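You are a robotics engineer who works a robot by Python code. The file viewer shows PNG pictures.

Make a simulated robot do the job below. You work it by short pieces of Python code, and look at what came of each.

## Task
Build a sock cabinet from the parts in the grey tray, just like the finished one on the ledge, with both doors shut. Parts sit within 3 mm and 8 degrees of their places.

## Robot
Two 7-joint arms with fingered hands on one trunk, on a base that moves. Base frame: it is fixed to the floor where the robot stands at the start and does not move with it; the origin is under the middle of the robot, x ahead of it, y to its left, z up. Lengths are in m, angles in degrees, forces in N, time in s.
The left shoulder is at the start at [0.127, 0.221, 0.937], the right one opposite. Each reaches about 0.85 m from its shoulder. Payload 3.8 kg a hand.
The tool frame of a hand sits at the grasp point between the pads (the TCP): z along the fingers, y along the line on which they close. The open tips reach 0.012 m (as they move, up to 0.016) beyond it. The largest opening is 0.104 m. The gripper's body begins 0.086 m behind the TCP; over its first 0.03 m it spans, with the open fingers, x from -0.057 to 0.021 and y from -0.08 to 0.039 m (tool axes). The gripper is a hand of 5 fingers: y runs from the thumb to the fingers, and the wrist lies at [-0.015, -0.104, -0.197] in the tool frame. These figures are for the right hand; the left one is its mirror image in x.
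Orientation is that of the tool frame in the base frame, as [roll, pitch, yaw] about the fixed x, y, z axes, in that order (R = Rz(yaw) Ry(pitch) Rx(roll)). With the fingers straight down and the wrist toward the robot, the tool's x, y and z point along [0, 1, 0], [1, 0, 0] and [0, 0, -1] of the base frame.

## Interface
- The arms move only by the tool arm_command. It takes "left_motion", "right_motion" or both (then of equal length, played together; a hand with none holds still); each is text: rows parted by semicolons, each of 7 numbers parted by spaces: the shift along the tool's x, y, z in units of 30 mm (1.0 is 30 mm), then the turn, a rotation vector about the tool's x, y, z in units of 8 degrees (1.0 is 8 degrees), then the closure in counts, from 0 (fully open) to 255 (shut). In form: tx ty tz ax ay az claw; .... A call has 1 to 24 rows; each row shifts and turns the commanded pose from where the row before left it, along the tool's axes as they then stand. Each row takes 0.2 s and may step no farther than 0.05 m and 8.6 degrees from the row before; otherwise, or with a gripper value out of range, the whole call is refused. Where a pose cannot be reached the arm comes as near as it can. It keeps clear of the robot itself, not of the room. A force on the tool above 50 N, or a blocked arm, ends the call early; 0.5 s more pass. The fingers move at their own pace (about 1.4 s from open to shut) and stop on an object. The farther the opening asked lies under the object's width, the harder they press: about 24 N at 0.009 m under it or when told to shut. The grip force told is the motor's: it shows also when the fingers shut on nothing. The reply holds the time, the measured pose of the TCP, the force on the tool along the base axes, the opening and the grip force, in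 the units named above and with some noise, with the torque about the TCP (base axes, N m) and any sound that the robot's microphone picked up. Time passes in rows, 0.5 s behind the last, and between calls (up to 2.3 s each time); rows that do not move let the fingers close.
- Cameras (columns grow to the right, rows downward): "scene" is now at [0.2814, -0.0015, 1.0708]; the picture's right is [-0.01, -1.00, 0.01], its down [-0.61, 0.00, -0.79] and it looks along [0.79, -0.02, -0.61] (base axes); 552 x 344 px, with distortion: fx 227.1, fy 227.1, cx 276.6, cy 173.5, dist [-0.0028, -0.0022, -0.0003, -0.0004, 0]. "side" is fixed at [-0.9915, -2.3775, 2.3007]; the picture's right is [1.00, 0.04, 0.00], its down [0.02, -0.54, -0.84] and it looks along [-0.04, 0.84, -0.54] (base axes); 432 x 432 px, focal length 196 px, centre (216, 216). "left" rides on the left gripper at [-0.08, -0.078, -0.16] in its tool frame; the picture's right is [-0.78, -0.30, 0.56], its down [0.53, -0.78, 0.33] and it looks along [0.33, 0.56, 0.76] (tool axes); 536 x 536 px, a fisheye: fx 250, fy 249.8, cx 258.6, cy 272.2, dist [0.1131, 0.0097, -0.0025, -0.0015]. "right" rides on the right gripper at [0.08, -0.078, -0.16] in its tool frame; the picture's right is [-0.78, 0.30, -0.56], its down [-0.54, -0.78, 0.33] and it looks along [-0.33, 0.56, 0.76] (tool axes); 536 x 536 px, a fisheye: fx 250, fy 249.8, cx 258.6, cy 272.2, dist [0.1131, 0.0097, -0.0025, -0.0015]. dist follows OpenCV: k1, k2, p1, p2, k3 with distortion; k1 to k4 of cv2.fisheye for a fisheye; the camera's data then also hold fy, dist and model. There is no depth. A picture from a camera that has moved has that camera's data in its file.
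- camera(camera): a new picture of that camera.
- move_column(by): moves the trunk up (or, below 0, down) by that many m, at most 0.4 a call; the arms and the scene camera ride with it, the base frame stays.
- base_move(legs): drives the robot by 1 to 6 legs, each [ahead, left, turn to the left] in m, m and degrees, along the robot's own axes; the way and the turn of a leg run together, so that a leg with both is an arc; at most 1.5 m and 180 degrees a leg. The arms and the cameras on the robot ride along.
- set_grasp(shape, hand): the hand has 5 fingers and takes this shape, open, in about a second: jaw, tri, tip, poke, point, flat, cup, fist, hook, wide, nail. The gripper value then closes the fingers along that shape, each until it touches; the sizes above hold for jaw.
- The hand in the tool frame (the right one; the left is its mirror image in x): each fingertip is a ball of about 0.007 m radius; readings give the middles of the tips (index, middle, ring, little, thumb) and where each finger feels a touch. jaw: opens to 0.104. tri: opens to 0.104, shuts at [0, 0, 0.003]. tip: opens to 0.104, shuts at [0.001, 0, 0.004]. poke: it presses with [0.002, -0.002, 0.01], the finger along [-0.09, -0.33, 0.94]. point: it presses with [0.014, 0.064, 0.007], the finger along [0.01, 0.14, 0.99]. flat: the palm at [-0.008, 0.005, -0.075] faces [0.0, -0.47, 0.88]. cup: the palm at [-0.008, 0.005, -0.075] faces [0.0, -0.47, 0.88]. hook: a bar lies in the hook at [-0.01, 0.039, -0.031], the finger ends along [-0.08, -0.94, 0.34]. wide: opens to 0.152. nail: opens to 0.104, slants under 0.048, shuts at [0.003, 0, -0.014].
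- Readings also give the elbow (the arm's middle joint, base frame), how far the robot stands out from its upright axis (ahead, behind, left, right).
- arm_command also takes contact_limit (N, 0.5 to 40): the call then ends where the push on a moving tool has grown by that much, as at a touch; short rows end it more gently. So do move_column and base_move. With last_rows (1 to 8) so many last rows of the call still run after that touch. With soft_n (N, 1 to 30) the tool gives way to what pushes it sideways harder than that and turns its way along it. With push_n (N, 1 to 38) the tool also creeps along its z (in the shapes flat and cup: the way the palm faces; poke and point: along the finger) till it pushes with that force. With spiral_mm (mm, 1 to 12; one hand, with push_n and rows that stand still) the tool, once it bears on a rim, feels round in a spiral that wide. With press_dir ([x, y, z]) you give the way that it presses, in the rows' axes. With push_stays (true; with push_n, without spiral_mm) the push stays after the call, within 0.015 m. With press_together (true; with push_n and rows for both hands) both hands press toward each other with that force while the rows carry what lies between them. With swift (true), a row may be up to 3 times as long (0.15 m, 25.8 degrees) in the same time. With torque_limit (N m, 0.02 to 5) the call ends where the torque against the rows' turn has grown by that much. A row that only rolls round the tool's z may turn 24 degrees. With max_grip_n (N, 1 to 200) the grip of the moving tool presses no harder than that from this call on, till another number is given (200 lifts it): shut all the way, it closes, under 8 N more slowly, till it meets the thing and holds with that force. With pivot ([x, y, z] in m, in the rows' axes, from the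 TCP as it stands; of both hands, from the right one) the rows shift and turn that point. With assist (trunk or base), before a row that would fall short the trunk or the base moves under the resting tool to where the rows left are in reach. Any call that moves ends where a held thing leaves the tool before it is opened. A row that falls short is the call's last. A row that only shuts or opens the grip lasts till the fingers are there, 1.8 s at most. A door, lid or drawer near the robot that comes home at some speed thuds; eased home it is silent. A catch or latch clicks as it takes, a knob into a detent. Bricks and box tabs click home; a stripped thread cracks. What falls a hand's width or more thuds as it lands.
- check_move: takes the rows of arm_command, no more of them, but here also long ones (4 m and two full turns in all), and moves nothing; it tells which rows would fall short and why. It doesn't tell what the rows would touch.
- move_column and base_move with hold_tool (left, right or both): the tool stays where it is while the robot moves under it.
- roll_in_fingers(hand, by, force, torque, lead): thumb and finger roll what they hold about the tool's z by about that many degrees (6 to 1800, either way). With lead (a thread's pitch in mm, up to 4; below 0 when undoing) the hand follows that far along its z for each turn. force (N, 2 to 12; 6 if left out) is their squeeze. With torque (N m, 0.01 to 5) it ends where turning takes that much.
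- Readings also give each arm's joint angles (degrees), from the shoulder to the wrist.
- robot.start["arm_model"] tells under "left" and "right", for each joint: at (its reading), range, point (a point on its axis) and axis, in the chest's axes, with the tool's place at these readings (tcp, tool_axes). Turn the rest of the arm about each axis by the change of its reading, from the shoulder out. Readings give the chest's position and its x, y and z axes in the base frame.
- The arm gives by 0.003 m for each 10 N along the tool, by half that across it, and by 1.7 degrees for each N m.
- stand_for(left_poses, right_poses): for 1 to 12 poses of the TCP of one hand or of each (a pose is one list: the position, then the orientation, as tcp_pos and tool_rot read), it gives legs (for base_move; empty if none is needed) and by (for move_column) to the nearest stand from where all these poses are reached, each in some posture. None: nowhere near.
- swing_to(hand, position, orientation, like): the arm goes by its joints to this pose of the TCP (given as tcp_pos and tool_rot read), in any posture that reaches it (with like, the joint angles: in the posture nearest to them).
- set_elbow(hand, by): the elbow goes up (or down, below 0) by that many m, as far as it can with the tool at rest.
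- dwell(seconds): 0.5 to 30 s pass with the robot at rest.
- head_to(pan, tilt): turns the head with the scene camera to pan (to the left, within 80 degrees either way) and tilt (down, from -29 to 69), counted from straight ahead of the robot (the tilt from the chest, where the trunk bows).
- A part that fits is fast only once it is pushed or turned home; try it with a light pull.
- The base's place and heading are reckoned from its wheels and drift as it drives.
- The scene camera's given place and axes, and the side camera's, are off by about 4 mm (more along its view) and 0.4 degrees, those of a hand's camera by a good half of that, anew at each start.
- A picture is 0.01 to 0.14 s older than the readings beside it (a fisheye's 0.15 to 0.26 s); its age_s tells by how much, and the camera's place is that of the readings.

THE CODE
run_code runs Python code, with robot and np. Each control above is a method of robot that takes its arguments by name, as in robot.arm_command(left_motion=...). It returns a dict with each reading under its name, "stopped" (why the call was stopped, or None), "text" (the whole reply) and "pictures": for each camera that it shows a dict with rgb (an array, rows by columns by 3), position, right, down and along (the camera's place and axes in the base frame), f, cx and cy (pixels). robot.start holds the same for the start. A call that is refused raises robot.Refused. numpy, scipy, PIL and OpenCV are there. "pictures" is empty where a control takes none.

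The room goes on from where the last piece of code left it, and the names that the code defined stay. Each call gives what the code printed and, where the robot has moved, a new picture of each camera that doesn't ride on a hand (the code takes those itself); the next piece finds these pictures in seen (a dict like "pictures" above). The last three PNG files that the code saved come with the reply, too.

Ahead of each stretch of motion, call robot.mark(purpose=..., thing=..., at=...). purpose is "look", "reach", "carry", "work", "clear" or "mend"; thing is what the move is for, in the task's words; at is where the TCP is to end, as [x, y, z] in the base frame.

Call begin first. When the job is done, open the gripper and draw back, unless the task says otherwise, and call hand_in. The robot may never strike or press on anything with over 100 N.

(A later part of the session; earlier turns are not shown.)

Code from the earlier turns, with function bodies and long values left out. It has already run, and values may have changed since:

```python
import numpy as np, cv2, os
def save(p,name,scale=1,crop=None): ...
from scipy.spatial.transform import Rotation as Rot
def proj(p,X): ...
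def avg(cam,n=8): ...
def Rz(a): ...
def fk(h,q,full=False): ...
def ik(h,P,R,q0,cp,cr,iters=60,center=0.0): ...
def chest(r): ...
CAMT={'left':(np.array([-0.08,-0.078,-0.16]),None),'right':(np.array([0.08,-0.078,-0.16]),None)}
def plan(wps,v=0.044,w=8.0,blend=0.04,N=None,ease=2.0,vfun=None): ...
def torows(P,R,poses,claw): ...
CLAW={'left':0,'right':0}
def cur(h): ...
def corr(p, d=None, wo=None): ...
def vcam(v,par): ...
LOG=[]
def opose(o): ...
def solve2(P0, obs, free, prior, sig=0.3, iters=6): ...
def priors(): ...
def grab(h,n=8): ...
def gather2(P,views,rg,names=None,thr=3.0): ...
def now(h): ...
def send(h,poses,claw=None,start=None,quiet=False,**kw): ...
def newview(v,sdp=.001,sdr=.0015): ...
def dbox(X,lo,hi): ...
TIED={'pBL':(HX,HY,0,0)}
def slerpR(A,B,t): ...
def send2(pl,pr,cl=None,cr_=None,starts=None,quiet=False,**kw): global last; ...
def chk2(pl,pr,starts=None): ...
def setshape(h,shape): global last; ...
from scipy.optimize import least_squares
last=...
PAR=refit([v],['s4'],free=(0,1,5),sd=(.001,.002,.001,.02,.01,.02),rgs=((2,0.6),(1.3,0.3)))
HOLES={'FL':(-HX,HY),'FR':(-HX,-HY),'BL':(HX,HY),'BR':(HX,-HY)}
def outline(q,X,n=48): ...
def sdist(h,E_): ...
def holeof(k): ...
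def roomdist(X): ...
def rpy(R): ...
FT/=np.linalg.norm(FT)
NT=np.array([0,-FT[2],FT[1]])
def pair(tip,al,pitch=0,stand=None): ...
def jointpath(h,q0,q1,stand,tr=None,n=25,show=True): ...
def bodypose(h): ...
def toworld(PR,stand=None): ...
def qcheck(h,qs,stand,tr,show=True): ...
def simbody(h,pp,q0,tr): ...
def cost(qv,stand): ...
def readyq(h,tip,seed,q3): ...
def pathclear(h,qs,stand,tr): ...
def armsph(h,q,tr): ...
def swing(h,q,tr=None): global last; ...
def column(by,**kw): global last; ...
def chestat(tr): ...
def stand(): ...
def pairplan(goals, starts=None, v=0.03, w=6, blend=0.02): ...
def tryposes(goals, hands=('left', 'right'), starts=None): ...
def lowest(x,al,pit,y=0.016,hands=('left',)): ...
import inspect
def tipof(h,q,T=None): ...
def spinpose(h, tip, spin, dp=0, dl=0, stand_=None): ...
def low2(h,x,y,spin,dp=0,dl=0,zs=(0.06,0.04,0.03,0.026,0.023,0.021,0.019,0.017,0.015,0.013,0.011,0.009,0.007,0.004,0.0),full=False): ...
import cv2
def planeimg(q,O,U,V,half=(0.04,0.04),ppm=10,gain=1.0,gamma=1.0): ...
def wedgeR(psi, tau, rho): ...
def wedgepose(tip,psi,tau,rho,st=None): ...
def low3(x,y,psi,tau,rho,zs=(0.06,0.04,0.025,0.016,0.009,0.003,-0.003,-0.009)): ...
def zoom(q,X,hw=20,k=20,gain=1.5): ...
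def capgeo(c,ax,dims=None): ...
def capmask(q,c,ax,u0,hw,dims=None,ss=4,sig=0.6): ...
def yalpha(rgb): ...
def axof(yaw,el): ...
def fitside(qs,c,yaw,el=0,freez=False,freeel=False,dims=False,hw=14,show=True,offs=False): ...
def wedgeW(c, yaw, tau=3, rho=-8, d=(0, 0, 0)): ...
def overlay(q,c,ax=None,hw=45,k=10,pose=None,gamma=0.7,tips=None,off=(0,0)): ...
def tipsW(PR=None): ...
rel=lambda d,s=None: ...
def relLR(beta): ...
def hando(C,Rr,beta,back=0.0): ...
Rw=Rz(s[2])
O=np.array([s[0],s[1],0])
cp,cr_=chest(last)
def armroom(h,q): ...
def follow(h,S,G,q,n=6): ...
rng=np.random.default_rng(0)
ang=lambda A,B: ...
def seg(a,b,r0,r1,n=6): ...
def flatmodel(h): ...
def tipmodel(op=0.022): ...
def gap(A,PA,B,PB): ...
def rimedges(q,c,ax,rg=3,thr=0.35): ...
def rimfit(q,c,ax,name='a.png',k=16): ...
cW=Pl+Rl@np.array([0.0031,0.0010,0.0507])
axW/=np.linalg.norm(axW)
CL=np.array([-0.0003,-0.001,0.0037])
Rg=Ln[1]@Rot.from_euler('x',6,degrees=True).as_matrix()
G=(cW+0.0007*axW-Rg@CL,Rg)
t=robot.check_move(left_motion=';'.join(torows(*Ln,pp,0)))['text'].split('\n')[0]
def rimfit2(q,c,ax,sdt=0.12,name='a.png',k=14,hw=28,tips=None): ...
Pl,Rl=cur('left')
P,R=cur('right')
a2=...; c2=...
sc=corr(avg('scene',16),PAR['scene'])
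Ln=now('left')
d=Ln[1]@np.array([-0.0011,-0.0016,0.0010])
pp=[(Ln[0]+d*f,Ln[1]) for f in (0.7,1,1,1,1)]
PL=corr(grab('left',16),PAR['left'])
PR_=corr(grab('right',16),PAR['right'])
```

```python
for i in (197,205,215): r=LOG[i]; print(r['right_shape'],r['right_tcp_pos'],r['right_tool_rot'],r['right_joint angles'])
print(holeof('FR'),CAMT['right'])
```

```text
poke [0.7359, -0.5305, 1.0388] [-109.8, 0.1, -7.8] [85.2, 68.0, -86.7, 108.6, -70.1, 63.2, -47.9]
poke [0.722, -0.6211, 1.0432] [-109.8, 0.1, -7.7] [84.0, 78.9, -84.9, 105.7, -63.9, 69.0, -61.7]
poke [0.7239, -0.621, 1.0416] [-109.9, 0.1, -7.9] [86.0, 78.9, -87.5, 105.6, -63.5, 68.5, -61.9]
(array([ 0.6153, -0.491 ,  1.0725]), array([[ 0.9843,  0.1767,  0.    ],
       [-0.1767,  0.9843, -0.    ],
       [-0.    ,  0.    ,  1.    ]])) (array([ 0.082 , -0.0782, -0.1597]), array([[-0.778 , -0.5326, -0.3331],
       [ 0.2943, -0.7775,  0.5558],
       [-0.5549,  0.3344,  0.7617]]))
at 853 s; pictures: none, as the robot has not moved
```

```python
AL=np.array([0.39,-0.10,0.915]); AL/=np.linalg.norm(AL)
CLh=np.array([-0.0008,-0.001,0.004])
def leftR(yaw,a=None):
    a=AL if a is None else a; y=np.array([0,1.,0]); y-=a*(y@a); y/=np.linalg.norm(y); Yw=Rz(yaw)[:,0]; D=np.array([0,0,-1.])
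    return np.stack([np.cross(Yw,D),Yw,D],1)@np.stack([np.cross(y,a),y,a],1).T
def leftP(c,yaw): R=leftR(yaw); return np.array(c)-R@CLh,R
def rightview(tg,az,el,dist,fy,fp=0,roll=0):
    # camera at dist from tg (azimuth az, elevation el); fingers at yaw fy, fp down; thumb up
    f=axof(fy,-fp); x=np.array([0,0,1.]); x-=f*(x@f); x/=np.linalg.norm(x); x=Rot.from_rotvec(f*np.radians(roll)).apply(x)
    R=np.stack([x,f,np.cross(x,f)],1)@np.stack([[1,0,0],FT,NT],1).T; cam=np.array(tg)+dist*axof(az,el); P=cam-R@CAMT['right'][0]
    return (P,R),np.degrees(np.arccos((R@CAMT['right'][1][:,2])@(-axof(az,el))))
def room2(h,q,cp,cr_):
    p,r_,pts,_=fk(h,q,True); p=cr_@p+cp; r_=cr_@r_; pts=pts@cr_.T+cp; M=flatmodel('right') if h=='right' else tipmodel()[60:]
    X=np.vstack([M[:,:3]@r_.T+p,np.linspace(pts[3],pts[5],8),np.linspace(pts[1],pts[3],5)[2:]]); rad=np.r_[M[:,3],[0.065,0.05,0.04,0.035,0.032,0.032,0.035,0.045],[0.06]*3]
    d=roomdist(X); Xb=(X-O)@Rw; d['self']=np.minimum(dbox(Xb,[-0.35,-0.13,0],[0.15,0.13,cp[2]-0.1]),dbox(Xb,[-0.3,-0.28,0],[0.233,0.28,0.29]))
    return {k:float((v-rad).min()) for k,v in d.items()},pts
def simpath(h,pp,q,cp,cr_,center=0.0):
    worst={}; em=0; mm=999
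    for i,(P,R) in enumerate(pp):
        q,e,m,_=ik(h,P,R,q,cp,cr_,iters=25,center=center); em=max(em,e); mm=min(mm,m); d,pts=room2(h,q,cp,cr_)
        for k,g in d.items():
            if k not in worst or g<worst[k][0]: worst[k]=(g,i)
    print(h,'err %.4f margin %.0f'%(em,mm),q.round(),'elbow',pts[3].round(2),', '.join('%s %.0f (%d)'%(k,v[0]*1000,v[1]) for k,v in sorted(worst.items(),key=lambda t:t[1][0])[:4])); return q
cpU,crU=chestat(0.313); cpU=Rw@cpU+O; crU=Rw@crU; print(cpU,cp)
SL,SR=now('left'),now('right'); qL,qR=np.array(last['left_joint angles']),np.array(last['right_joint angles']); H=holeof('FR')[0]
for yaw in (-80,-60,-45):
    print('yaw',yaw)
    C1=O+Rw@[0.47,0.0,0.42]; L1=leftP(C1,yaw); R1,off=rightview(C1,-150,10,0.19,-30,15)
    a=plan([SL,L1],v=0.03,w=6); b=plan([SR,(SR[0]-0.05*SR[1]@FT,SR[1]),R1],v=0.03,w=7,blend=0.03)
    q1=simpath('left',a,qL,cp,cr_); q2=simpath('right',b,qR,cp,cr_)
    up=lambda PR,dz:(PR[0]+[0,0,dz],PR[1])
    for tr in (0.1,0.2,0.313):
        c_,r_=chestat(tr); c_=Rw@c_+O; r_=Rw@r_; q1=ik('left',*up(L1,tr),q1,c_,r_)[0]; q2=ik('right',*up(R1,tr),q2,c_,r_)[0]
    print(q1.round(),q2.round())
    L2=leftP(H+[0,0,0.035],yaw); R2,off2=rightview(H,-150,15,0.17,-30,5); print('off axis',off,off2,gap(tipmodel(),L2,flatmodel('right'),R2))
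    a=plan([up(L1,0.313),leftP(O+Rw@[0.45,0.03,1.14],yaw),L2],v=0.04,blend=0.08); b=plan([up(R1,0.313),(R2[0]+Rw@[-0.04,-0.18,0.02],R2[1]),R2],v=0.04,blend=0.08)
    simpath('left',a,q1,cpU,crU,0.1); simpath('right',b,q2,cpU,crU,0.1)
```

```text
[ 0.1747 -0.1616  1.2425] [ 0.2451 -0.2789  0.8882]
yaw -80
left err 0.0000 margin 27 [ 67.  49. -86. 117.   4. -36.  83.] elbow [ 0.69 -0.21  0.7 ] table -65 (6), cab 37 (13), self 46 (0), back 305 (13)
right err 0.1193 margin 0 [  29.   -3.    9.   58.  -90.   60. -172.] elbow [ 0.09 -0.43  0.58] self 16 (22), table 195 (0), fan 319 (14), bed 333 (1)
[  57.   33. -100.   82.   17.  -16.   84.] [  33.   -2.   18.   12.  -86.   54. -172.]
off axis 36.37753081482558 32.59128712931039 (np.float64(91.3), [0.0, 0.022, 0.004], [0.018, 0.005, -0.077])
left err 0.0000 margin 22 [ 66.  73. -53. 110.  97. -56.  17.] elbow [ 0.67 -0.03  1.21] cab 10 (1), table 80 (0), poster 100 (7), ledge 103 (12)
right err 0.1695 margin 0 [  49.    9.  -64.   72. -113.    5. -111.] elbow [ 0.1  -0.51  1.05] self 14 (0), cab 62 (15), table 131 (15), ledge 201 (15)
yaw -60
left err 0.0000 margin 24 [ 33.  36. -56. 120. -12. -52.  79.] elbow [ 0.6  -0.14  0.62] table -65 (11), self 46 (0), cab 100 (12), wall 372 (7)
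right err 0.1193 margin 0 [  29.   -3.    9.   58.  -90.   60. -172.] elbow [ 0.09 -0.43  0.58] self 16 (22), table 195 (0), fan 319 (14), bed 333 (1)
[ 28.  28. -65.  88.   1. -37.  81.] [  33.   -2.   18.   12.  -86.   54. -172.]
off axis 36.37753081482558 32.59128712931039 (np.float64(95.9), [0.0, 0.022, 0.004], [0.021, 0.012, -0.072])
left err 0.0000 margin 16 [ 59.  76. -46. 121.  74. -57.  51.] elbow [ 0.67 -0.02  1.2 ] cab 37 (15), self 91 (0), table 92 (1), poster 100 (11)
right err 0.1695 margin 0 [  49.    9.  -64.   72. -113.    5. -111.] elbow [ 0.1  -0.51  1.05] self 14 (0), cab 62 (15), table 131 (15), ledge 201 (15)
yaw -45
left err 0.0000 margin 25 [ 16.  19. -43. 119. -28. -57.  76.] elbow [ 0.49 -0.11  0.59] table 36 (7), self 45 (0), cab 132 (0), wall 348 (8)
right err 0.1193 margin 0 [  29.   -3.    9.   58.  -90.   60. -172.] elbow [ 0.09 -0.43  0.58] self 16 (22), table 195 (0), fan 319 (14), bed 333 (1)
[ 13.  15. -46.  89. -17. -47.  80.] [  33.   -2.   18.   12.  -86.   54. -172.]
off axis 36.37753081482558 32.59128712931039 (np.float64(100.4), [0.0, 0.022, 0.004], [0.021, 0.012, -0.072])
left err 0.0000 margin 13 [ 55.  73. -43. 127.  58. -67.  73.] elbow [ 0.67 -0.03  1.19] cab 27 (10), self 37 (0), poster 95 (12), table 99 (1)
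right err 0.1695 margin 0 [  49.    9.  -64.   72. -113.    5. -111.] elbow [ 0.1  -0.51  1.05] self 14 (0), cab 62 (15), table 131 (15), ledge 201 (15)
at 853 s; pictures: scene, side
```

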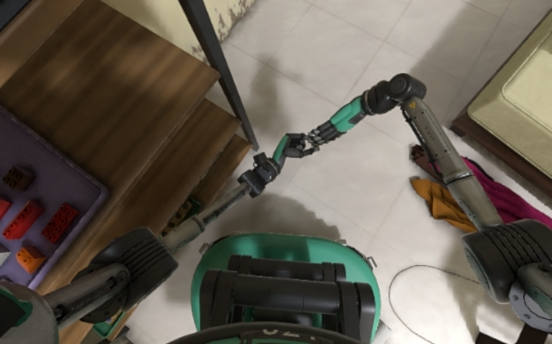

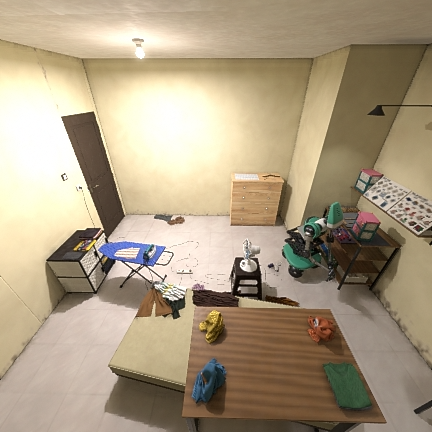

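```python
FM=flatmodel('right'); TM=tipmodel(0.014)
def sight(cam,tg,M,PR):
    X=M[:,:3]@PR[1].T+PR[0]; d=tg-cam; L=np.linalg.norm(d); d=d/L; t=np.clip((X-cam)@d,0.03,L); return float((np.linalg.norm(X-cam-t[:,None]*d,axis=1)-M[:,3]).min())
def upcol(h,PR,q):
    for tr in (0.1,0.2,0.313):
        c_,r_=chestat(tr); q,e,m,_=ik(h,PR[0]+[0,0,tr],PR[1],q,Rw@c_+O,Rw@r_)
    return q,e
Rr0=SR[1]; R1=(SR[0]-0.07*Rr0@FT+Rw@[-0.04,-0.03,0.03],Rr0)
q2=simpath('right',plan([SR,R1]),qR,cp,cr_); q2u,e=upcol('right',R1,q2); print(q2u.round(),e)
for dz,dx in ((0.08,0),(0.11,-0.01),(0.14,0)):
    L1=(SL[0]+Rw@[dx,0,dz],SL[1]); q1=simpath('left',plan([SL,L1]),qL,cp,cr_); q1u,e=upcol('left',L1,q1); print(q1u.round(),e)
L2=leftP(H+[0,0,0.02],-65); shR=cpU+crU@[0.0396,-0.2211,0]; cand=[]
for Rr in Rot.random(60000,random_state=2).as_matrix():
    aR=ang(Rr0,Rr)
    if aR>85: continue
    for k in range(8):
        az,el,dist=rng.uniform(-200,-80),rng.uniform(6,22),rng.uniform(0.15,0.24); cam=H+dist*axof(az,el); P=cam-Rr@CAMT['right'][0]
        off=np.degrees(np.arccos((Rr@CAMT['right'][1][:,2])@(-axof(az,el))))
        if off>48 or np.linalg.norm(P+Rr@[-0.015,-0.104,-0.197]-shR)>0.59: continue
        if sight(cam,H+[0,0,0.01],FM[:-6],(P,Rr))<0.02: continue
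        d=roomdist(FM[:,:3]@Rr.T+P)
        if (d['cab']-FM[:,3]).min()<0.045 or gap(TM,L2,FM,(P,Rr))[0]<45: continue
        cand.append((aR+200*dist,aR,az,el,dist,off,P,Rr))
cand.sort(key=lambda t:t[0]); print(len(cand))
for c in cand[:10]:
    Rb=Rw.T@c[7]; print(np.round(c[1:6],2),'FT',(Rb@FT).round(2),'x',Rb[:,0].round(2),((c[6]-O)@Rw).round(2),end=' '); simpath('right',plan([(R1[0]+[0,0,0.313],R1[1]),(c[6],c[7])],v=0.05,w=8),q2u,cpU,crU,0.1)
```

```text
right err 0.0000 margin 37 [  39.   32.  -19.   93. -111.   78.    8.] elbow [-0.02 -0.55  0.62] self 87 (0), table 201 (0), bed 318 (3), fan 343 (3)
[  46.   14.  -28.   31. -109.   71.  -17.] 1.170117872501558e-05
left err 0.0000 margin 32 [ 26.  17. -43.  79.  -2.  12. 109.] elbow [ 0.51 -0.16  0.58] table 26 (3), self 46 (0), cab 131 (0), wall 399 (3)
[ 36.  -9. -52.   4.   1.  42. 118.] 0.008376393480762917
left err 0.0000 margin 32 [ 22.  19. -42.  88.  -2.   6. 108.] elbow [ 0.51 -0.14  0.59] table 22 (4), self 46 (0), cab 132 (0), wall 378 (4)
[ 24.   7. -52.  41.   3.  24. 117.] 1.875318436504257e-05
left err 0.0000 margin 32 [ 23.  22. -42.  94.  -1.   1. 110.] elbow [ 0.52 -0.14  0.59] table 11 (4), self 47 (0), cab 132 (0), wall 376 (4)
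[ 24.  11. -54.  52.   4.  17. 118.] 5.662436245517553e-06
2773
[   3.1  -193.87    8.45    0.22   46.88] FT [-0.38  0.54 -0.75] x [ 0.15 -0.76 -0.63] [0.36 0.23 1.03] right err 0.0000 margin 30 [  80.    7.  -85.  102. -108.   56.   87.] elbow [ 0.14 -0.56  1.17] self 56 (12), cab 58 (12), table 129 (8), ledge 288 (12)
[   2.71 -194.81    6.98    0.23   47.44] FT [-0.36  0.54 -0.76] x [ 0.14 -0.78 -0.62] [0.36 0.23 1.02] right err 0.0000 margin 30 [  79.    7.  -86.  103. -111.   57.   90.] elbow [ 0.14 -0.56  1.17] self 55 (12), cab 60 (12), table 126 (9), ledge 292 (12)
[  11.6  -183.48    7.09    0.19   44.33] FT [-0.46  0.53 -0.71] x [ 0.24 -0.69 -0.68] [0.39 0.24 1.03] right err 0.0000 margin 31 [ 77.   8. -82.  95. -97.  54.  67.] elbow [ 0.14 -0.56  1.16] cab 50 (12), self 54 (12), table 126 (8), ledge 282 (12)
[   3.1  -182.75    7.24    0.23   38.95] FT [-0.38  0.54 -0.75] x [ 0.15 -0.76 -0.63] [0.39 0.2  1.02] right err 0.0000 margin 37 [  77.   14.  -82.  103. -105.   57.   80.] elbow [ 0.11 -0.57  1.16] self 67 (11), cab 68 (11), table 137 (8), ledge 307 (11)
[   6.76 -185.17   13.71    0.22   40.1 ] FT [-0.47  0.56 -0.68] x [ 0.09 -0.74 -0.67] [0.38 0.22 1.05] right err 0.0000 margin 33 [ 81.  10. -81.  98. -95.  57.  79.] elbow [ 0.13 -0.57  1.18] cab 57 (12), self 64 (12), table 146 (8), ledge 283 (12)
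[  10.56 -175.73   17.49    0.2    35.55] FT [-0.44  0.39 -0.81] x [ 0.22 -0.82 -0.52] [0.42 0.21 1.03] right err 0.0000 margin 30 [ 85.   7. -84.  90. -92.  63.  68.] elbow [ 0.15 -0.56  1.2 ] cab 52 (11), self 63 (11), table 137 (8), poster 273 (11)
[   4.6  -165.79   17.56    0.23   22.9 ] FT [-0.45  0.52 -0.72] x [ 0.11 -0.77 -0.63] [0.45 0.18 1.06] right err 0.0000 margin 37 [ 83.  14. -79.  91. -88.  62.  67.] elbow [ 0.11 -0.58  1.19] cab 47 (11), self 69 (0), table 151 (7), poster 286 (11)
[  10.33 -188.56   11.53    0.21   44.23] FT [-0.49  0.6  -0.63] x [ 0.08 -0.69 -0.72] [0.38 0.24 1.05] right err 0.0000 margin 31 [ 79.   8. -80.  97. -95.  54.  77.] elbow [ 0.14 -0.56  1.17] cab 48 (12), self 57 (12), table 140 (7), ledge 270 (12)
[  12.31 -171.58    9.5     0.21   38.06] FT [-0.51  0.46 -0.73] x [ 0.24 -0.74 -0.63] [0.41 0.2  1.03] right err 0.0000 margin 34 [ 78.  11. -80.  93. -89.  61.  60.] elbow [ 0.12 -0.57  1.17] self 64 (11), cab 66 (11), table 144 (8), poster 296 (11)
[   7.82 -187.79   10.33    0.23   34.63] FT [-0.28  0.59 -0.75] x [ 0.16 -0.75 -0.65] [0.4  0.21 1.05] right err 0.0000 margin 34 [  79.   11.  -83.  105. -114.   56.   89.] elbow [ 0.12 -0.57  1.17] cab 46 (11), self 64 (11), table 128 (7), ledge 280 (11)
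at 853 s; pictures: none, as the robot has not moved
```

```python
fW=Rr0@FT
L1=(SL[0]+Rw@[-0.01,-0.025,0.115],SL[1]); R1=(SR[0]-0.07*fW+Rw@[-0.05,-0.05,0.09],Rr0)
pr=[(SR[0]-d*fW,Rr0) for d in (0.003,0.009,0.019,0.033)]; pl=[SL]*4
a=plan([SL,L1],N=8,ease=2.5); b=plan([pr[-1],(SR[0]-0.075*fW,Rr0),R1],N=8,ease=1.5,blend=0.03); pl+=a; pr+=b
print([gap(TM,x,FM,y)[0] for x,y in zip(pl,pr)])
q1=simpath('left',pl,qL,cp,cr_); print(upcol('left',L1,q1)); q2=simpath('right',pr,qR,cp,cr_); print(upcol('right',R1,q2))
t=chk2(pl,pr,(SL,SR)); print(t,CLAW)
if t.startswith('every'):
    robot.mark(purpose='mend',thing='fallen cap',at=[float(a) for a in L1[0]])
    send2(pl,pr,cl=255,cr_=0,starts=(SL,SR),max_grip_n=2.5); print(last['left_fingertips'],last.get('left_touch'))
    PL=corr(grab('left',12),PAR['left']); PR_=corr(grab('right',12),PAR['right']); Pl,Rl=cur('left'); tl=np.array(last['left_fingertips'])[[0,4]]
    save(overlay(PL,Pl+Rl@CLh,Rl@AL,hw=28,k=14,pose=(Pl,Rl),tips=tl),'a.png'); save(overlay(PR_,Pl+Rl@CLh,Rl@AL,hw=28,k=14,pose=(Pl,Rl),tips=tl),'b.png')
```

```text
[np.float64(2.1), np.float64(5.0), np.float64(11.6), np.float64(23.4), np.float64(28.2), np.float64(36.0), np.float64(39.0), np.float64(38.0), np.float64(35.9), np.float64(35.7), np.float64(41.2), np.float64(45.3)]
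left err 0.0000 margin 30 [ 22.  16. -42.  88.  -3.   4. 106.] elbow [ 0.49 -0.15  0.58] table 38 (11), self 42 (0), cab 131 (0), wall 387 (11)
(array([ 24.3475,   3.5227, -51.3332,  40.5244,   2.3819,  22.364 , 115.0163]), np.float64(9.331201039605316e-07))
right err 0.0000 margin 32 [  38.   37.  -13.  102. -107.   83.   14.] elbow [-0.05 -0.56  0.64] self 84 (0), table 191 (0), fan 318 (11), bed 322 (6)
(array([  39.0772,   23.2645,  -26.0046,   55.2079, -108.3207,   78.9212,   -4.7149]), np.float64(7.065847137821775e-06))
every row is in reach {'left': 255, 'right': 0}
t=856.0 stopped=None
L pos [0.3582, -0.6474, 0.4044] rot [-116.6, 73.4, 105.2] F [-0.5, 0.4, 0.4] T [0.01, 0.01, 0.02] w 0.0099 gf 2.3 q [22.2, 15.7, -41.9, 87.1, -1.6, 5.0, 105.2] elbow [0.4924, -0.1498, 0.5822]
R pos [0.3188, -0.762, 0.4807] rot [-136.1, 37.6, -142.7] F [-0.1, 0.2, -0.5] T [-0.01, -0.03, 0.04] w 0.0961 gf 0.0 q [37.4, 36.1, -12.6, 102.3, -107.7, 84.0, 13.8] elbow [-0.0452, -0.5521, 0.6324]
left_touch: [[-0.0012, 0.008, 0.0046], -, -, -, [-0.0011, -0.0102, 0.0041]]
left joints allow a turn about the tool's z of: [90.0, -180.0]
right joints allow a turn about the tool's z of: [150.0, -80.0]
stops so far: 2
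   left err mm [ 1.4 -0.8 -2. ] deg [-0.27 -0.21  0.1 ]
   right err mm [ 0.6 -0.3 -1.3] deg [-0.19  0.11 -0.27]
[[-0.0014, 0.013, 0.0054], [0.0089, -0.0049, -0.0515], [0.0249, -0.0073, -0.0597], [0.0361, -0.0069, -0.0658], [0.0003, -0.0159, 0.0045]] [[-0.0012, 0.008, 0.0046], None, None, None, [-0.0011, -0.0102, 0.0041]]
at 856 s; pictures: scene, side, a.png, b.png
```

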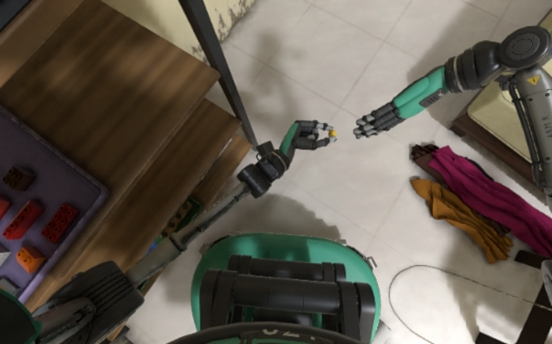

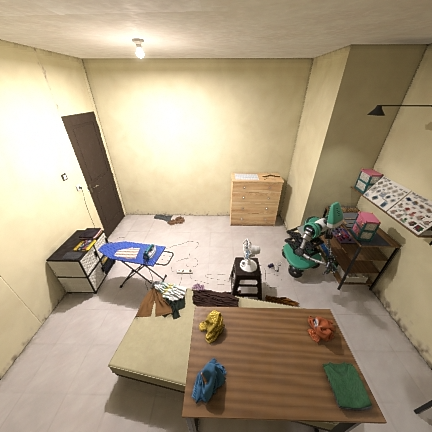

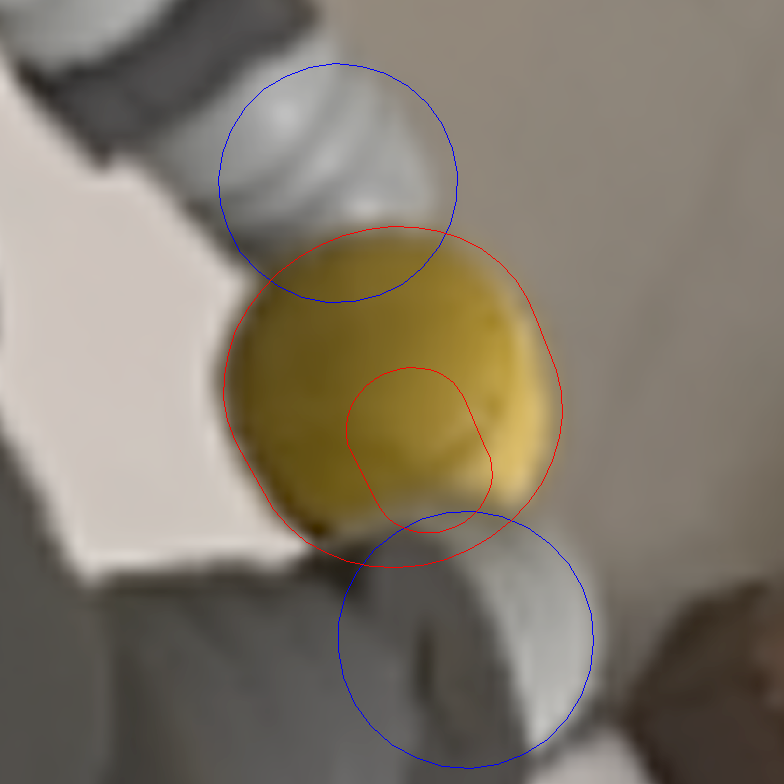

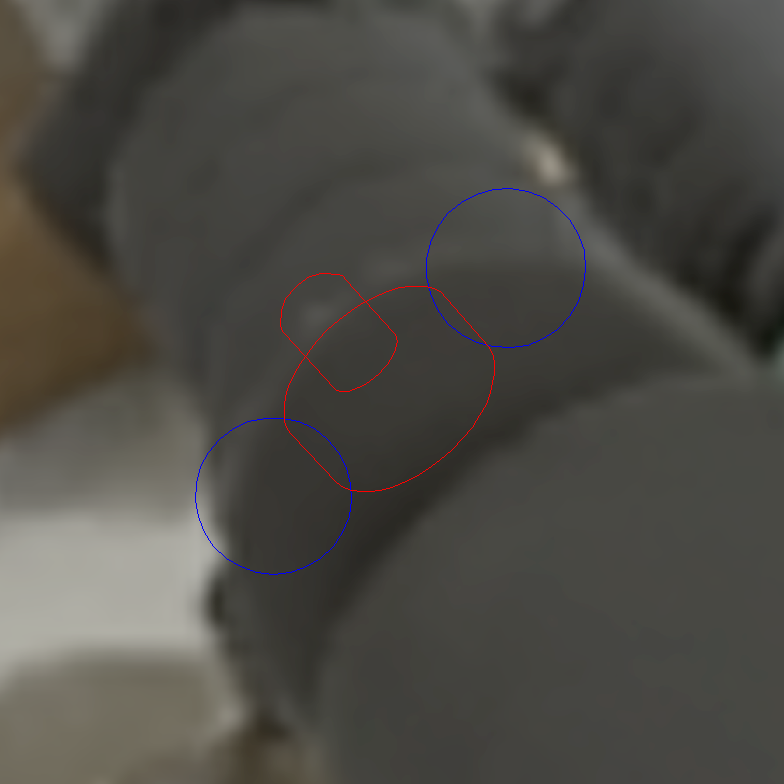

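```python
for tr in (0.05,0.1,0.15,0.2,0.25,0.313):
    c_,r_=chestat(tr); c_=Rw@c_+O; r_=Rw@r_; q1=np.array(last['left_joint angles']) if tr==0.05 else q1
    q1=simpath('left',[(L1[0]+[0,0,tr],L1[1])],q1,c_,r_)
PL0=PL; robot.mark(purpose='mend',thing='fallen cap',at=[float(a) for a in L1[0]+[0,0,0.313]])
column(0.313); print(last.get('left_touch'))
PL=corr(grab('left',12),PAR['left']); Pl,Rl=cur('left'); tl=np.array(last['left_fingertips'])[[0,4]]
save(overlay(PL,Pl+Rl@CLh,Rl@AL,hw=28,k=14,pose=(Pl,Rl),tips=tl),'a.png')
```

```text
left err 0.0000 margin 37 [ 22.  14. -44.  79.  -0.   8. 107.] elbow [ 0.49 -0.15  0.65] table 45 (0), self 57 (0), cab 141 (0), wall 394 (0)
left err 0.0000 margin 35 [ 22.  12. -46.  71.   1.  11. 108.] elbow [ 0.48 -0.16  0.71] table 52 (0), self 52 (0), cab 142 (0), wall 401 (0)
left err 0.0000 margin 34 [ 22.  11. -47.  64.   2.  13. 110.] elbow [ 0.47 -0.17  0.77] self 48 (0), table 59 (0), cab 127 (0), ledge 387 (0)
left err 0.0000 margin 32 [ 23.   9. -49.  56.   2.  16. 111.] elbow [ 0.46 -0.17  0.84] self 42 (0), table 67 (0), cab 128 (0), ledge 370 (0)
left err 0.0000 margin 30 [ 23.   7. -50.  50.   3.  19. 113.] elbow [ 0.46 -0.18  0.9 ] self 35 (0), table 90 (0), cab 129 (0), ledge 361 (0)
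left err 0.0000 margin 27 [ 25.   4. -52.  41.   3.  22. 114.] elbow [ 0.44 -0.19  0.97] self 22 (0), table 111 (0), cab 115 (0), ledge 358 (0)
t=860.4 stopped=None
L pos [0.3581, -0.6478, 0.7201] rot [-116.5, 72.7, 105.3] F [0.8, -0.4, 0.2] T [0.0, -0.01, -0.02] w 0.0099 gf 2.4 q [26.8, 6.9, -61.6, 43.3, 22.7, 21.6, 104.2] elbow [0.4613, -0.1958, 0.975]
R pos [0.3176, -0.7615, 0.7943] rot [-136.2, 37.9, -142.5] F [-0.2, -1.2, 0.2] T [0.02, 0.03, 0.03] w 0.0961 gf 0.0 q [44.1, 31.3, -44.5, 57.0, -92.2, 70.9, -2.4] elbow [-0.0151, -0.5407, 1.0577]
left_touch: [[-0.0009, 0.0077, 0.0048], -, -, -, [-0.0005, -0.009, 0.0028]]
stops so far: 2
[-0.312, 0.144] [0.1767, -0.1647, 1.2418] [[0.5047, -0.8614, -0.0564], [0.8628, 0.5055, 0.0], [0.0285, -0.0487, 0.9984]] [0.569, 0.388, 0.312, 0.429]
[[-0.0009, 0.0077, 0.0048], None, None, None, [-0.0005, -0.009, 0.0028]]
at 860 s; pictures: scene, side, a.png
```

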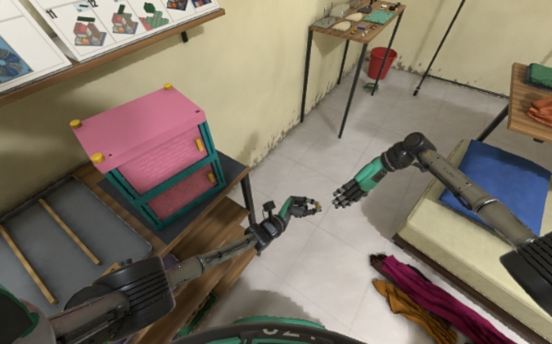

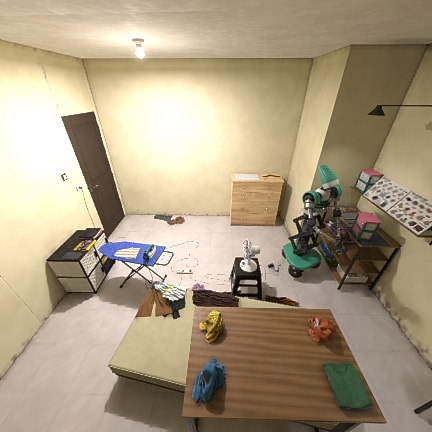

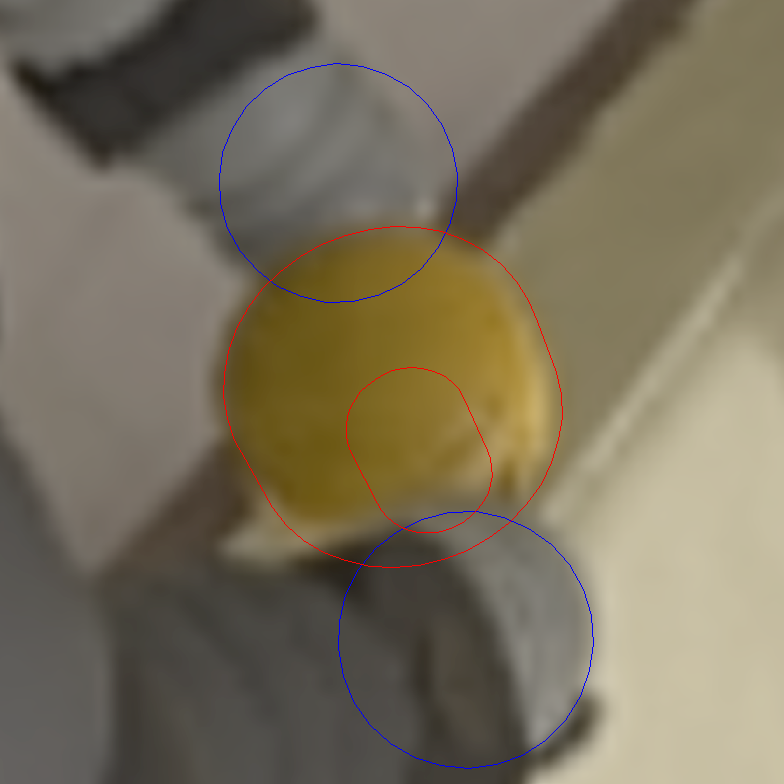

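```python
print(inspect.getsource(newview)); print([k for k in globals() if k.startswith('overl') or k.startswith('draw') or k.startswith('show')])
def viewloc(w,sdp=0.01,sdr=0.01,rgs=((8,3),(6,2),(4,1.2),(3,0.8),(2,0.5),(1.3,0.3)),objs=None):
    global PAR
    newview(w,sdp,sdr); w['objs']=list(objs or TIED)+(['base'] if objs is None else []); w['occ']=list(TIED)+['base']; pr=priors(); P=PAR
    for rg,sg in rgs:
        obs=gather2(P,[w],rg); P,SD,rs=solve2(P,obs,{'v%d'%w['id']:None},pr,sg,iters=4)
    PAR=P; print('sd',(SD['v%d'%w['id']]*1000).round(1),[(o[1],len(e),round(float(np.median(np.abs(e))),2)) for o,e in zip(obs,rs)])
    q0=corr(w['p'],PAR[w['cam']]); q1=vcam(w,PAR); M=lambda q:np.stack([q['right'],q['down'],q['along']],1); Rd=M(q0)@M(q1).T
    return (lambda X:Rd@(np.array(X)-q1['position'])+q0['position']),Rd
def boardlines(q,tg,hw=60,k=7):
    im,mp=zoom(q,tg,hw,k,1.1); ct,Rt=opose(PAR['top']); hx,hy,hz=PAR['half'][:3]
    C=np.array([[a*hx,b*hy,hz] for a,b in((1,1),(1,-1),(-1,-1),(-1,1),(1,1))]); X=np.vstack([np.linspace(a,b,30) for a,b in zip(C[:-1],C[1:])])@Rt.T+ct
    cv2.polylines(im,[np.round(mp(proj(q,X))).astype(np.int32)],False,(0,255,255),1)
    for kk in HOLES:
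        c,Rb=holeof(kk); X=np.array([[a,b,0] for a,b in((1,1),(1,-1),(-1,-1),(-1,1))])*0.0043@Rb.T+c; cv2.polylines(im,[np.round(mp(proj(q,X))).astype(np.int32)],True,(0,0,255),1)
    return im
ws=dict(p=avg('scene',10),cam='scene',old=0); save(boardlines(corr(ws['p'],PAR['scene']),opose(PAR['top'])[0],80,5),'a.png')
T,Rd=viewloc(ws); print(H,T(H),np.degrees(Rot.from_matrix(Rd).as_rotvec()).round(2)); save(boardlines(vcam(ws,PAR),opose(PAR['top'])[0],80,5),'b.png')
```

```text
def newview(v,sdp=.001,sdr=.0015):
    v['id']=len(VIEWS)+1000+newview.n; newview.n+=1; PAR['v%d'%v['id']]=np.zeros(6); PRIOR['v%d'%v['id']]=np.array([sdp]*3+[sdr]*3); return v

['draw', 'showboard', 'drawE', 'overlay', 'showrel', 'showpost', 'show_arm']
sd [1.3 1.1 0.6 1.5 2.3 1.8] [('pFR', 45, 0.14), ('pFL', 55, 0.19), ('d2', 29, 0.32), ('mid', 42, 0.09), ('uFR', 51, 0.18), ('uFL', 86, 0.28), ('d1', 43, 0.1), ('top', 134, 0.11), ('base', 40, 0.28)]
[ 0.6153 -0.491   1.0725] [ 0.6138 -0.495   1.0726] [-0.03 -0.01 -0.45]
at 860 s; pictures: a.png, b.png
```

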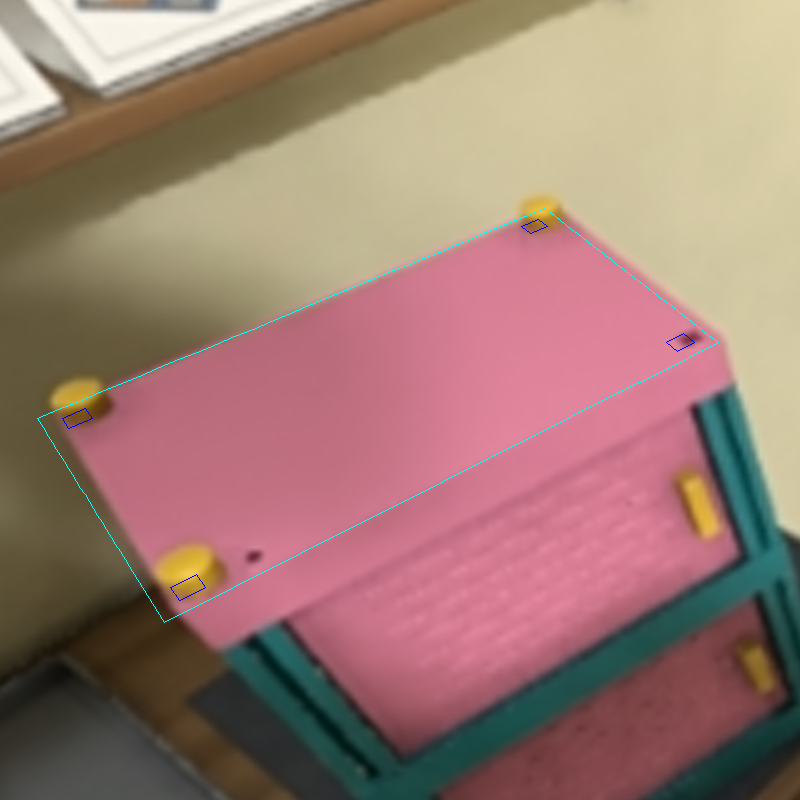

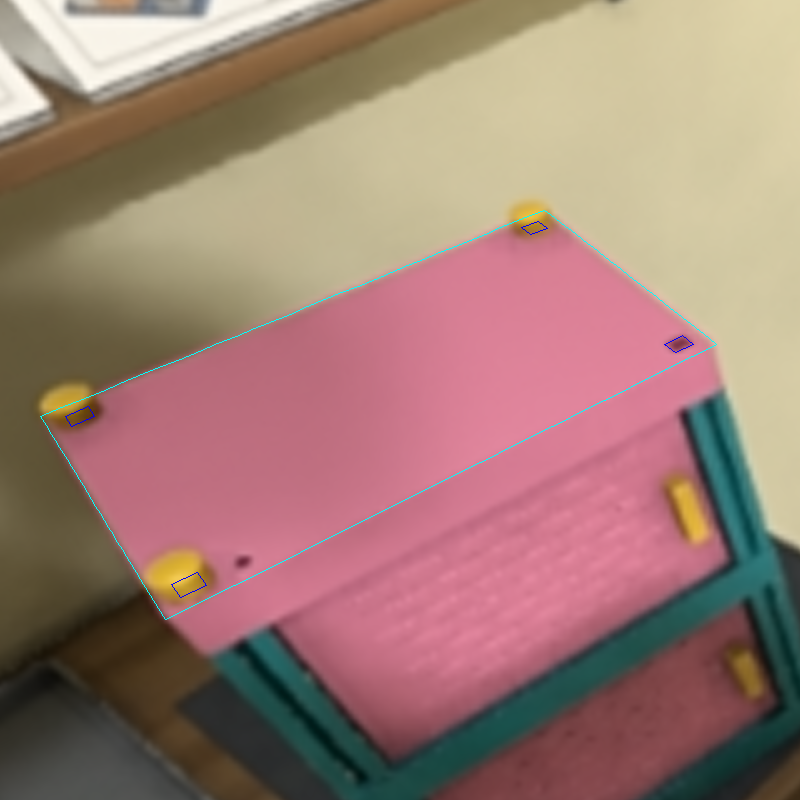

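```python
HO=T(H); cp,cr_=chest(last); SL,SR=now('left'),now('right'); qL,qR=np.array(last['left_joint angles']),np.array(last['right_joint angles'])
CLh=np.array([-0.0002,-0.001,0.0037]); print(cp+cr_@[0.0396,0.2211,0])
for yaw in (-85,-70,-55):
    L2=leftP(HO+[0,0,0.035],yaw); Lm=leftP(O+Rw@[0.50,0.0,1.10],yaw); Lm2=leftP(HO+Rw@[0,-0.1,0.06],yaw)
    a=plan([SL,(SL[0]+Rw@[0,0.02,0.2],slerpR(SL[1],L2[1],0.5)),Lm,Lm2,L2],v=0.04,blend=0.08); print('yaw',yaw,len(a),robot.check_move(left_motion=';'.join(torows(*SL,a,255)))['text'].split('\n')[0][:200])
    for ce in (0,0.02,0.1): q=simpath('left',a,qL,cp,cr_,ce)
Rr0=SR[1]
for az,el,dist in ((-175,12,0.21),(-165,12,0.2),(-170,15,0.2)):
    cam=HO+dist*axof(az,el); R2=(cam-Rr0@CAMT['right'][0],Rr0); print(az,el,'off',np.degrees(np.arccos((Rr0@CAMT['right'][1][:,2])@(-axof(az,el)))).round(),'sight',round(sight(cam,HO+[0,0,0.01],FM[:-6],R2),3),gap(TM,leftP(HO,-70),FM,R2))
    b=plan([SR,(R2[0]+Rw@[0.0,-0.2,0.0],Rr0),R2],v=0.04,blend=0.1)
    for ce in (0,0.05): simpath('right',b,qR,cp,cr_,ce)
```

```text
[ 0.3875 -0.087   1.2396]
yaw -85 17 every row is in reach
left err 0.0000 margin 33 [ 96.  75. -88. 107. 110. -50.   8.] elbow [ 0.68 -0.04  1.25] cab 7 (6), self 44 (0), table 93 (2), poster 117 (7)
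left err 0.0000 margin 33 [ 82.  74. -71. 107. 106. -53.   9.] elbow [ 0.68 -0.04  1.23] cab 3 (6), self 44 (0), table 93 (2), poster 109 (7)
left err 0.0000 margin 33 [ 64.  71. -50. 107. 100. -59.  11.] elbow [ 0.68 -0.05  1.2 ] cab 8 (6), self 45 (0), table 93 (2), ledge 100 (14)
yaw -70 17 every row is in reach
left err 0.0000 margin 25 [ 61.  75. -48. 116.  85. -55.  35.] elbow [ 0.67 -0.03  1.2 ] cab 16 (7), self 44 (0), ledge 99 (13), poster 101 (13)
left err 0.0000 margin 25 [ 57.  74. -44. 116.  84. -56.  35.] elbow [ 0.67 -0.03  1.2 ] cab 19 (8), self 44 (0), ledge 99 (14), poster 99 (13)
left err 0.0000 margin 25 [ 57.  74. -44. 116.  84. -56.  35.] elbow [ 0.67 -0.03  1.2 ] cab 18 (9), self 45 (0), poster 98 (13), ledge 99 (14)
yaw -55 17 every row is in reach
left err 0.0000 margin 20 [ 35.  59. -16. 123.  60. -74.  52.] elbow [ 0.65 -0.05  1.12] cab 11 (10), self 44 (0), table 105 (4), ledge 115 (16)
left err 0.0000 margin 20 [ 39.  65. -22. 123.  62. -70.  55.] elbow [ 0.66 -0.04  1.15] cab 11 (10), self 44 (0), table 105 (4), ledge 106 (16)
left err 0.0000 margin 20 [ 56.  74. -43. 123.  67. -60.  59.] elbow [ 0.67 -0.03  1.2 ] cab 13 (10), self 45 (0), poster 96 (13), ledge 98 (14)
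-175 12 off 30.0 sight 0.024 (np.float64(55.4), [-0.007, -0.037, -0.052], [-0.038, -0.004, -0.086])
right err 0.0000 margin 27 [  60.    4.  -61.   93. -117.   77.   69.] elbow [ 0.14 -0.53  1.09] self 31 (14), cab 31 (14), table 159 (14), ledge 276 (14)
right err 0.0000 margin 31 [  78.   10.  -79.   93. -100.   60.   75.] elbow [ 0.13 -0.57  1.17] cab 31 (14), self 62 (14), table 159 (14), ledge 276 (14)
-165 12 off 24.0 sight 0.01 (np.float64(29.4), [-0.005, -0.032, -0.035], [-0.04, 0.008, -0.076])
right err 0.0000 margin 25 [  62.    2.  -60.   85. -114.   75.   63.] elbow [ 0.15 -0.53  1.1 ] cab 10 (13), self 30 (13), table 152 (13), ledge 263 (13)
right err 0.0000 margin 32 [ 79.   9. -78.  85. -97.  60.  68.] elbow [ 0.14 -0.56  1.17] cab 10 (13), self 59 (13), table 152 (13), ledge 263 (13)
-170 15 off 24.0 sight 0.02 (np.float64(35.4), [-0.007, -0.037, -0.052], [-0.038, -0.004, -0.086])
right err 0.0000 margin 25 [  63.    2.  -60.   88. -115.   76.   67.] elbow [ 0.15 -0.53  1.1 ] cab 14 (14), self 29 (14), table 163 (14), ledge 261 (14)
right err 0.0000 margin 31 [ 80.   8. -79.  88. -97.  60.  71.] elbow [ 0.14 -0.57  1.18] cab 14 (14), self 61 (14), table 163 (14), ledge 261 (14)
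at 860 s; pictures: scene, side
```

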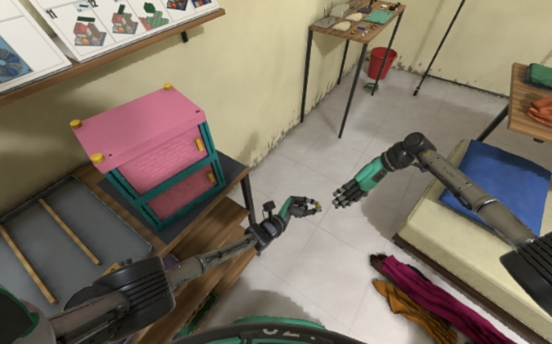

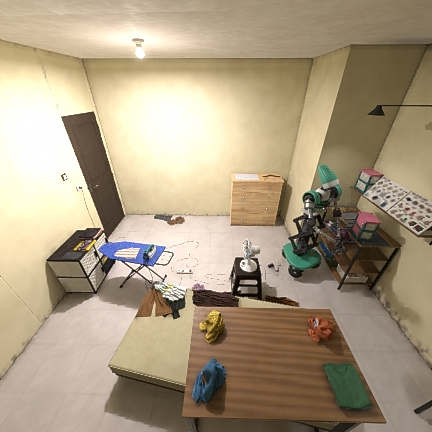

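```python
def lpath(yaw,w1,w2,f1,f2,N=None,v=0.045):
    L2=leftP(HO+[0,0,0.035],yaw)
    return plan([SL,(O+Rw@w1,slerpR(SL[1],L2[1],f1)),(O+Rw@w2,slerpR(SL[1],L2[1],f2)),(L2[0]+Rw@[0,-0.03,0.045],L2[1]),L2],v=v,w=7.5,blend=0.08,N=N)
for yaw in (-80,-70):
  for w1,w2,f1,f2 in (([0.52,-0.12,1.02],[0.52,-0.03,1.19],0.05,0.6),([0.50,-0.16,1.0],[0.50,-0.1,1.17],0.15,0.75),([0.52,-0.12,1.1],[0.52,0.0,1.22],0.0,0.5)):
    a=lpath(yaw,w1,w2,f1,f2); print(yaw,w1,len(a),robot.check_move(left_motion=';'.join(torows(*SL,a,255)))['text'].split('\n')[0][:200])
    for ce in (0,0.1): q=simpath('left',a,qL,cp,cr_,ce)
for az,el,dist in ((-182,11,0.225),(-178,11,0.23)):
    cam=HO+dist*axof(az,el); R2=(cam-Rr0@CAMT['right'][0],Rr0); print(az,el,'sight',round(sight(cam,HO+[0,0,0.01],FM[:-6],R2),3),gap(TM,leftP(HO,-75),FM,R2))
    b=plan([SR,(R2[0]+Rw@[0.04,-0.2,-0.02],Rr0),R2],v=0.04,blend=0.1); print(robot.check_move(right_motion=';'.join(torows(*SR,b,0)))['text'].split('\n')[0][:200])
    for ce in (0,0.05): simpath('right',b,qR,cp,cr_,ce)
```

```text
-80 [0.52, -0.12, 1.02] 19 every row is in reach
left err 0.0000 margin 32 [ 48.  66. -31. 110.  90. -64.  19.] elbow [ 0.67 -0.05  1.16] cab 7 (10), self 42 (0), poster 94 (16), ledge 100 (17)
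left err 0.0000 margin 32 [ 51.  68. -35. 110.  91. -62.  19.] elbow [ 0.67 -0.05  1.17] cab 8 (11), self 42 (0), poster 96 (15), ledge 99 (16)
-80 [0.5, -0.16, 1.0] 20 every row is in reach
left err 0.0000 margin 31 [ 43.  62. -24. 110.  86. -68.  19.] elbow [ 0.66 -0.06  1.14] cab -13 (11), self 41 (0), ledge 105 (18), poster 113 (19)
left err 0.0000 margin 31 [ 56.  70. -41. 110.  93. -60.  19.] elbow [ 0.67 -0.04  1.19] cab -13 (11), self 30 (5), ledge 98 (17), poster 100 (16)
-80 [0.52, -0.12, 1.1] 20 every row is in reach
left err 0.0000 margin 30 [ 41.  60. -21. 110.  85. -70.  18.] elbow [ 0.66 -0.06  1.14] cab 9 (11), self 42 (0), ledge 108 (18), poster 111 (19)
left err 0.0000 margin 30 [ 50.  67. -33. 110.  90. -63.  19.] elbow [ 0.67 -0.05  1.17] cab 12 (11), self 39 (6), poster 94 (16), ledge 100 (17)
-70 [0.52, -0.12, 1.02] 19 every row is in reach
left err 0.0000 margin 28 [ 42.  66. -25. 116.  79. -64.  33.] elbow [ 0.67 -0.04  1.16] cab 7 (11), self 42 (0), poster 91 (16), ledge 102 (17)
left err 0.0000 margin 28 [ 52.  72. -37. 116.  82. -59.  34.] elbow [ 0.67 -0.03  1.19] cab 4 (11), self 42 (0), poster 96 (15), ledge 98 (16)
-70 [0.5, -0.16, 1.0] 20 every row is in reach
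left err 0.0000 margin 27 [ 35.  56. -14. 116.  72. -73.  31.] elbow [ 0.65 -0.06  1.11] cab -13 (12), self 37 (5), table 114 (0), ledge 117 (18)
left err 0.0000 margin 27 [ 58.  74. -44. 116.  84. -56.  35.] elbow [ 0.67 -0.03  1.2 ] cab -13 (11), self 23 (5), ledge 99 (17), poster 101 (16)
-70 [0.52, -0.12, 1.1] 20 every row is in reach
left err 0.0000 margin 28 [ 38.  61. -19. 116.  76. -69.  32.] elbow [ 0.66 -0.05  1.13] cab 11 (12), self 42 (0), ledge 109 (18), table 111 (4)
left err 0.0000 margin 28 [ 50.  71. -36. 116.  82. -59.  34.] elbow [ 0.67 -0.03  1.18] cab 11 (12), self 39 (6), poster 95 (16), ledge 99 (17)
-182 11 sight 0.032 (np.float64(83.2), [-0.008, -0.04, -0.06], [-0.015, -0.04, -0.115])
every row is in reach
right err 0.0000 margin 28 [  58.    5.  -62.  100. -119.   78.   74.] elbow [ 0.13 -0.52  1.08] self 32 (14), cab 51 (14), table 164 (14), ledge 291 (14)
right err 0.0000 margin 32 [  78.   11.  -80.  100. -104.   61.   81.] elbow [ 0.12 -0.57  1.17] cab 51 (14), self 64 (14), table 164 (14), ledge 291 (14)
-178 11 sight 0.028 (np.float64(81.9), [-0.007, -0.037, -0.052], [-0.038, -0.004, -0.086])
every row is in reach
right err 0.0000 margin 30 [  58.    7.  -61.  100. -117.   78.   72.] elbow [ 0.13 -0.53  1.08] self 37 (13), cab 53 (13), table 166 (13), ledge 296 (13)
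right err 0.0000 margin 33 [  77.   13.  -79.  100. -103.   62.   78.] elbow [ 0.11 -0.57  1.16] cab 53 (13), self 67 (13), table 166 (13), ledge 296 (13)
at 860 s; pictures: scene, side
```

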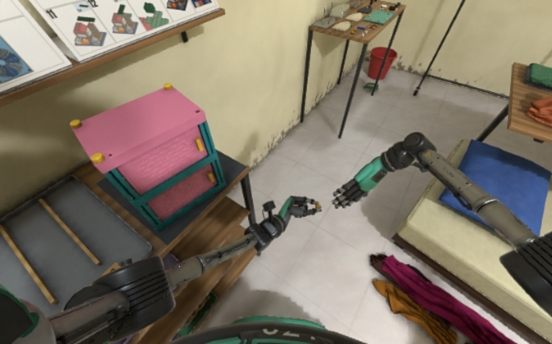

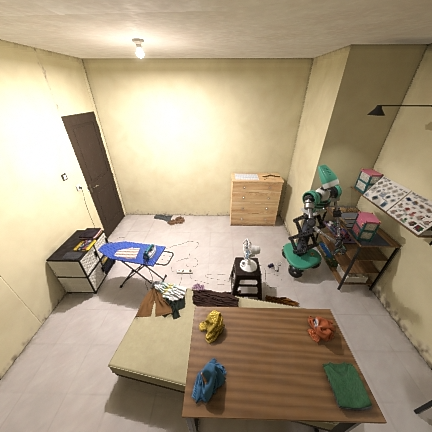

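```python
for yaw in (-80,-70):
  for w1,w2,f1,f2 in (([0.39,-0.03,0.86],[0.38,0.04,1.13],0.8,1),([0.40,-0.02,0.84],[0.40,0.06,1.14],1,1),([0.36,-0.04,0.88],[0.35,0.02,1.14],0.7,1)):
    a=lpath(yaw,w1,w2,f1,f2); print(yaw,w1,len(a),robot.check_move(left_motion=';'.join(torows(*SL,a,255)))['text'].split('\n')[0][:200])
    for ce in (0,0.1): q=simpath('left',a,qL,cp,cr_,ce)
```

```text
-80 [0.39, -0.03, 0.86] 20 every row is in reach
left err 0.0000 margin 6 [ 66.  73. -53. 110.  97. -56.  18.] elbow [ 0.68 -0.04  1.21] cab 37 (19), self 43 (0), poster 95 (12), table 98 (3)
left err 0.0000 margin 6 [ 56.  70. -41. 110.  93. -59.  19.] elbow [ 0.67 -0.04  1.19] cab 37 (19), self 43 (0), poster 91 (13), table 98 (3)
-80 [0.4, -0.02, 0.84] 21 every row is in reach
left err 0.0000 margin 9 [ 76.  75. -65. 110.  99. -53.  18.] elbow [ 0.68 -0.04  1.22] cab 37 (20), self 42 (0), table 91 (3), poster 96 (12)
left err 0.0000 margin 9 [ 58.  71. -43. 110.  94. -59.  19.] elbow [ 0.67 -0.04  1.19] cab 37 (20), self 42 (0), table 91 (3), poster 91 (14)
-80 [0.36, -0.04, 0.88] 19 every row is in reach
left err 0.0000 margin 1 [ 52.  69. -37. 110.  92. -61.  19.] elbow [ 0.67 -0.05  1.18] cab 37 (18), self 45 (0), poster 94 (12), ledge 98 (15)
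left err 0.0000 margin 1 [ 54.  70. -39. 110.  93. -60.  19.] elbow [ 0.67 -0.04  1.18] cab 37 (18), self 45 (0), poster 96 (13), ledge 98 (15)
-70 [0.39, -0.03, 0.86] 19 every row is in reach
left err 0.0000 margin 3 [ 42.  66. -25. 116.  78. -64.  33.] elbow [ 0.67 -0.04  1.16] cab 37 (18), self 44 (0), poster 90 (15), ledge 102 (16)
left err 0.0000 margin 3 [ 52.  72. -38. 116.  83. -58.  34.] elbow [ 0.67 -0.03  1.19] cab 37 (18), self 44 (0), poster 94 (14), ledge 98 (15)
-70 [0.4, -0.02, 0.84] 21 every row is in reach
left err 0.0000 margin 6 [ 48.  70. -32. 116.  81. -61.  34.] elbow [ 0.67 -0.04  1.17] cab 37 (20), self 42 (0), poster 91 (15), ledge 99 (18)
left err 0.0000 margin 6 [ 53.  72. -39. 116.  83. -58.  35.] elbow [ 0.67 -0.03  1.19] cab 37 (20), self 43 (0), poster 95 (16), ledge 98 (17)
-70 [0.36, -0.04, 0.88] 19 left hand would fall short: row 11, 12 (row 11: joint 4 at its end (1 is at the shoulder); short by 0.022 m and 2.0 degrees; another posture of the arm reaches the last pose; with assist the robot loo
left err 0.0110 margin 0 [ 35.  55. -12. 116.  72. -75.  30.] elbow [ 0.65 -0.07  1.11] cab 37 (18), self 45 (0), table 102 (4), ledge 120 (16)
left err 0.0113 margin 0 [ 55.  73. -41. 116.  83. -57.  35.] elbow [ 0.67 -0.03  1.19] cab 37 (18), self 44 (6), poster 95 (13), ledge 98 (14)
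at 860 s; pictures: scene, side
```

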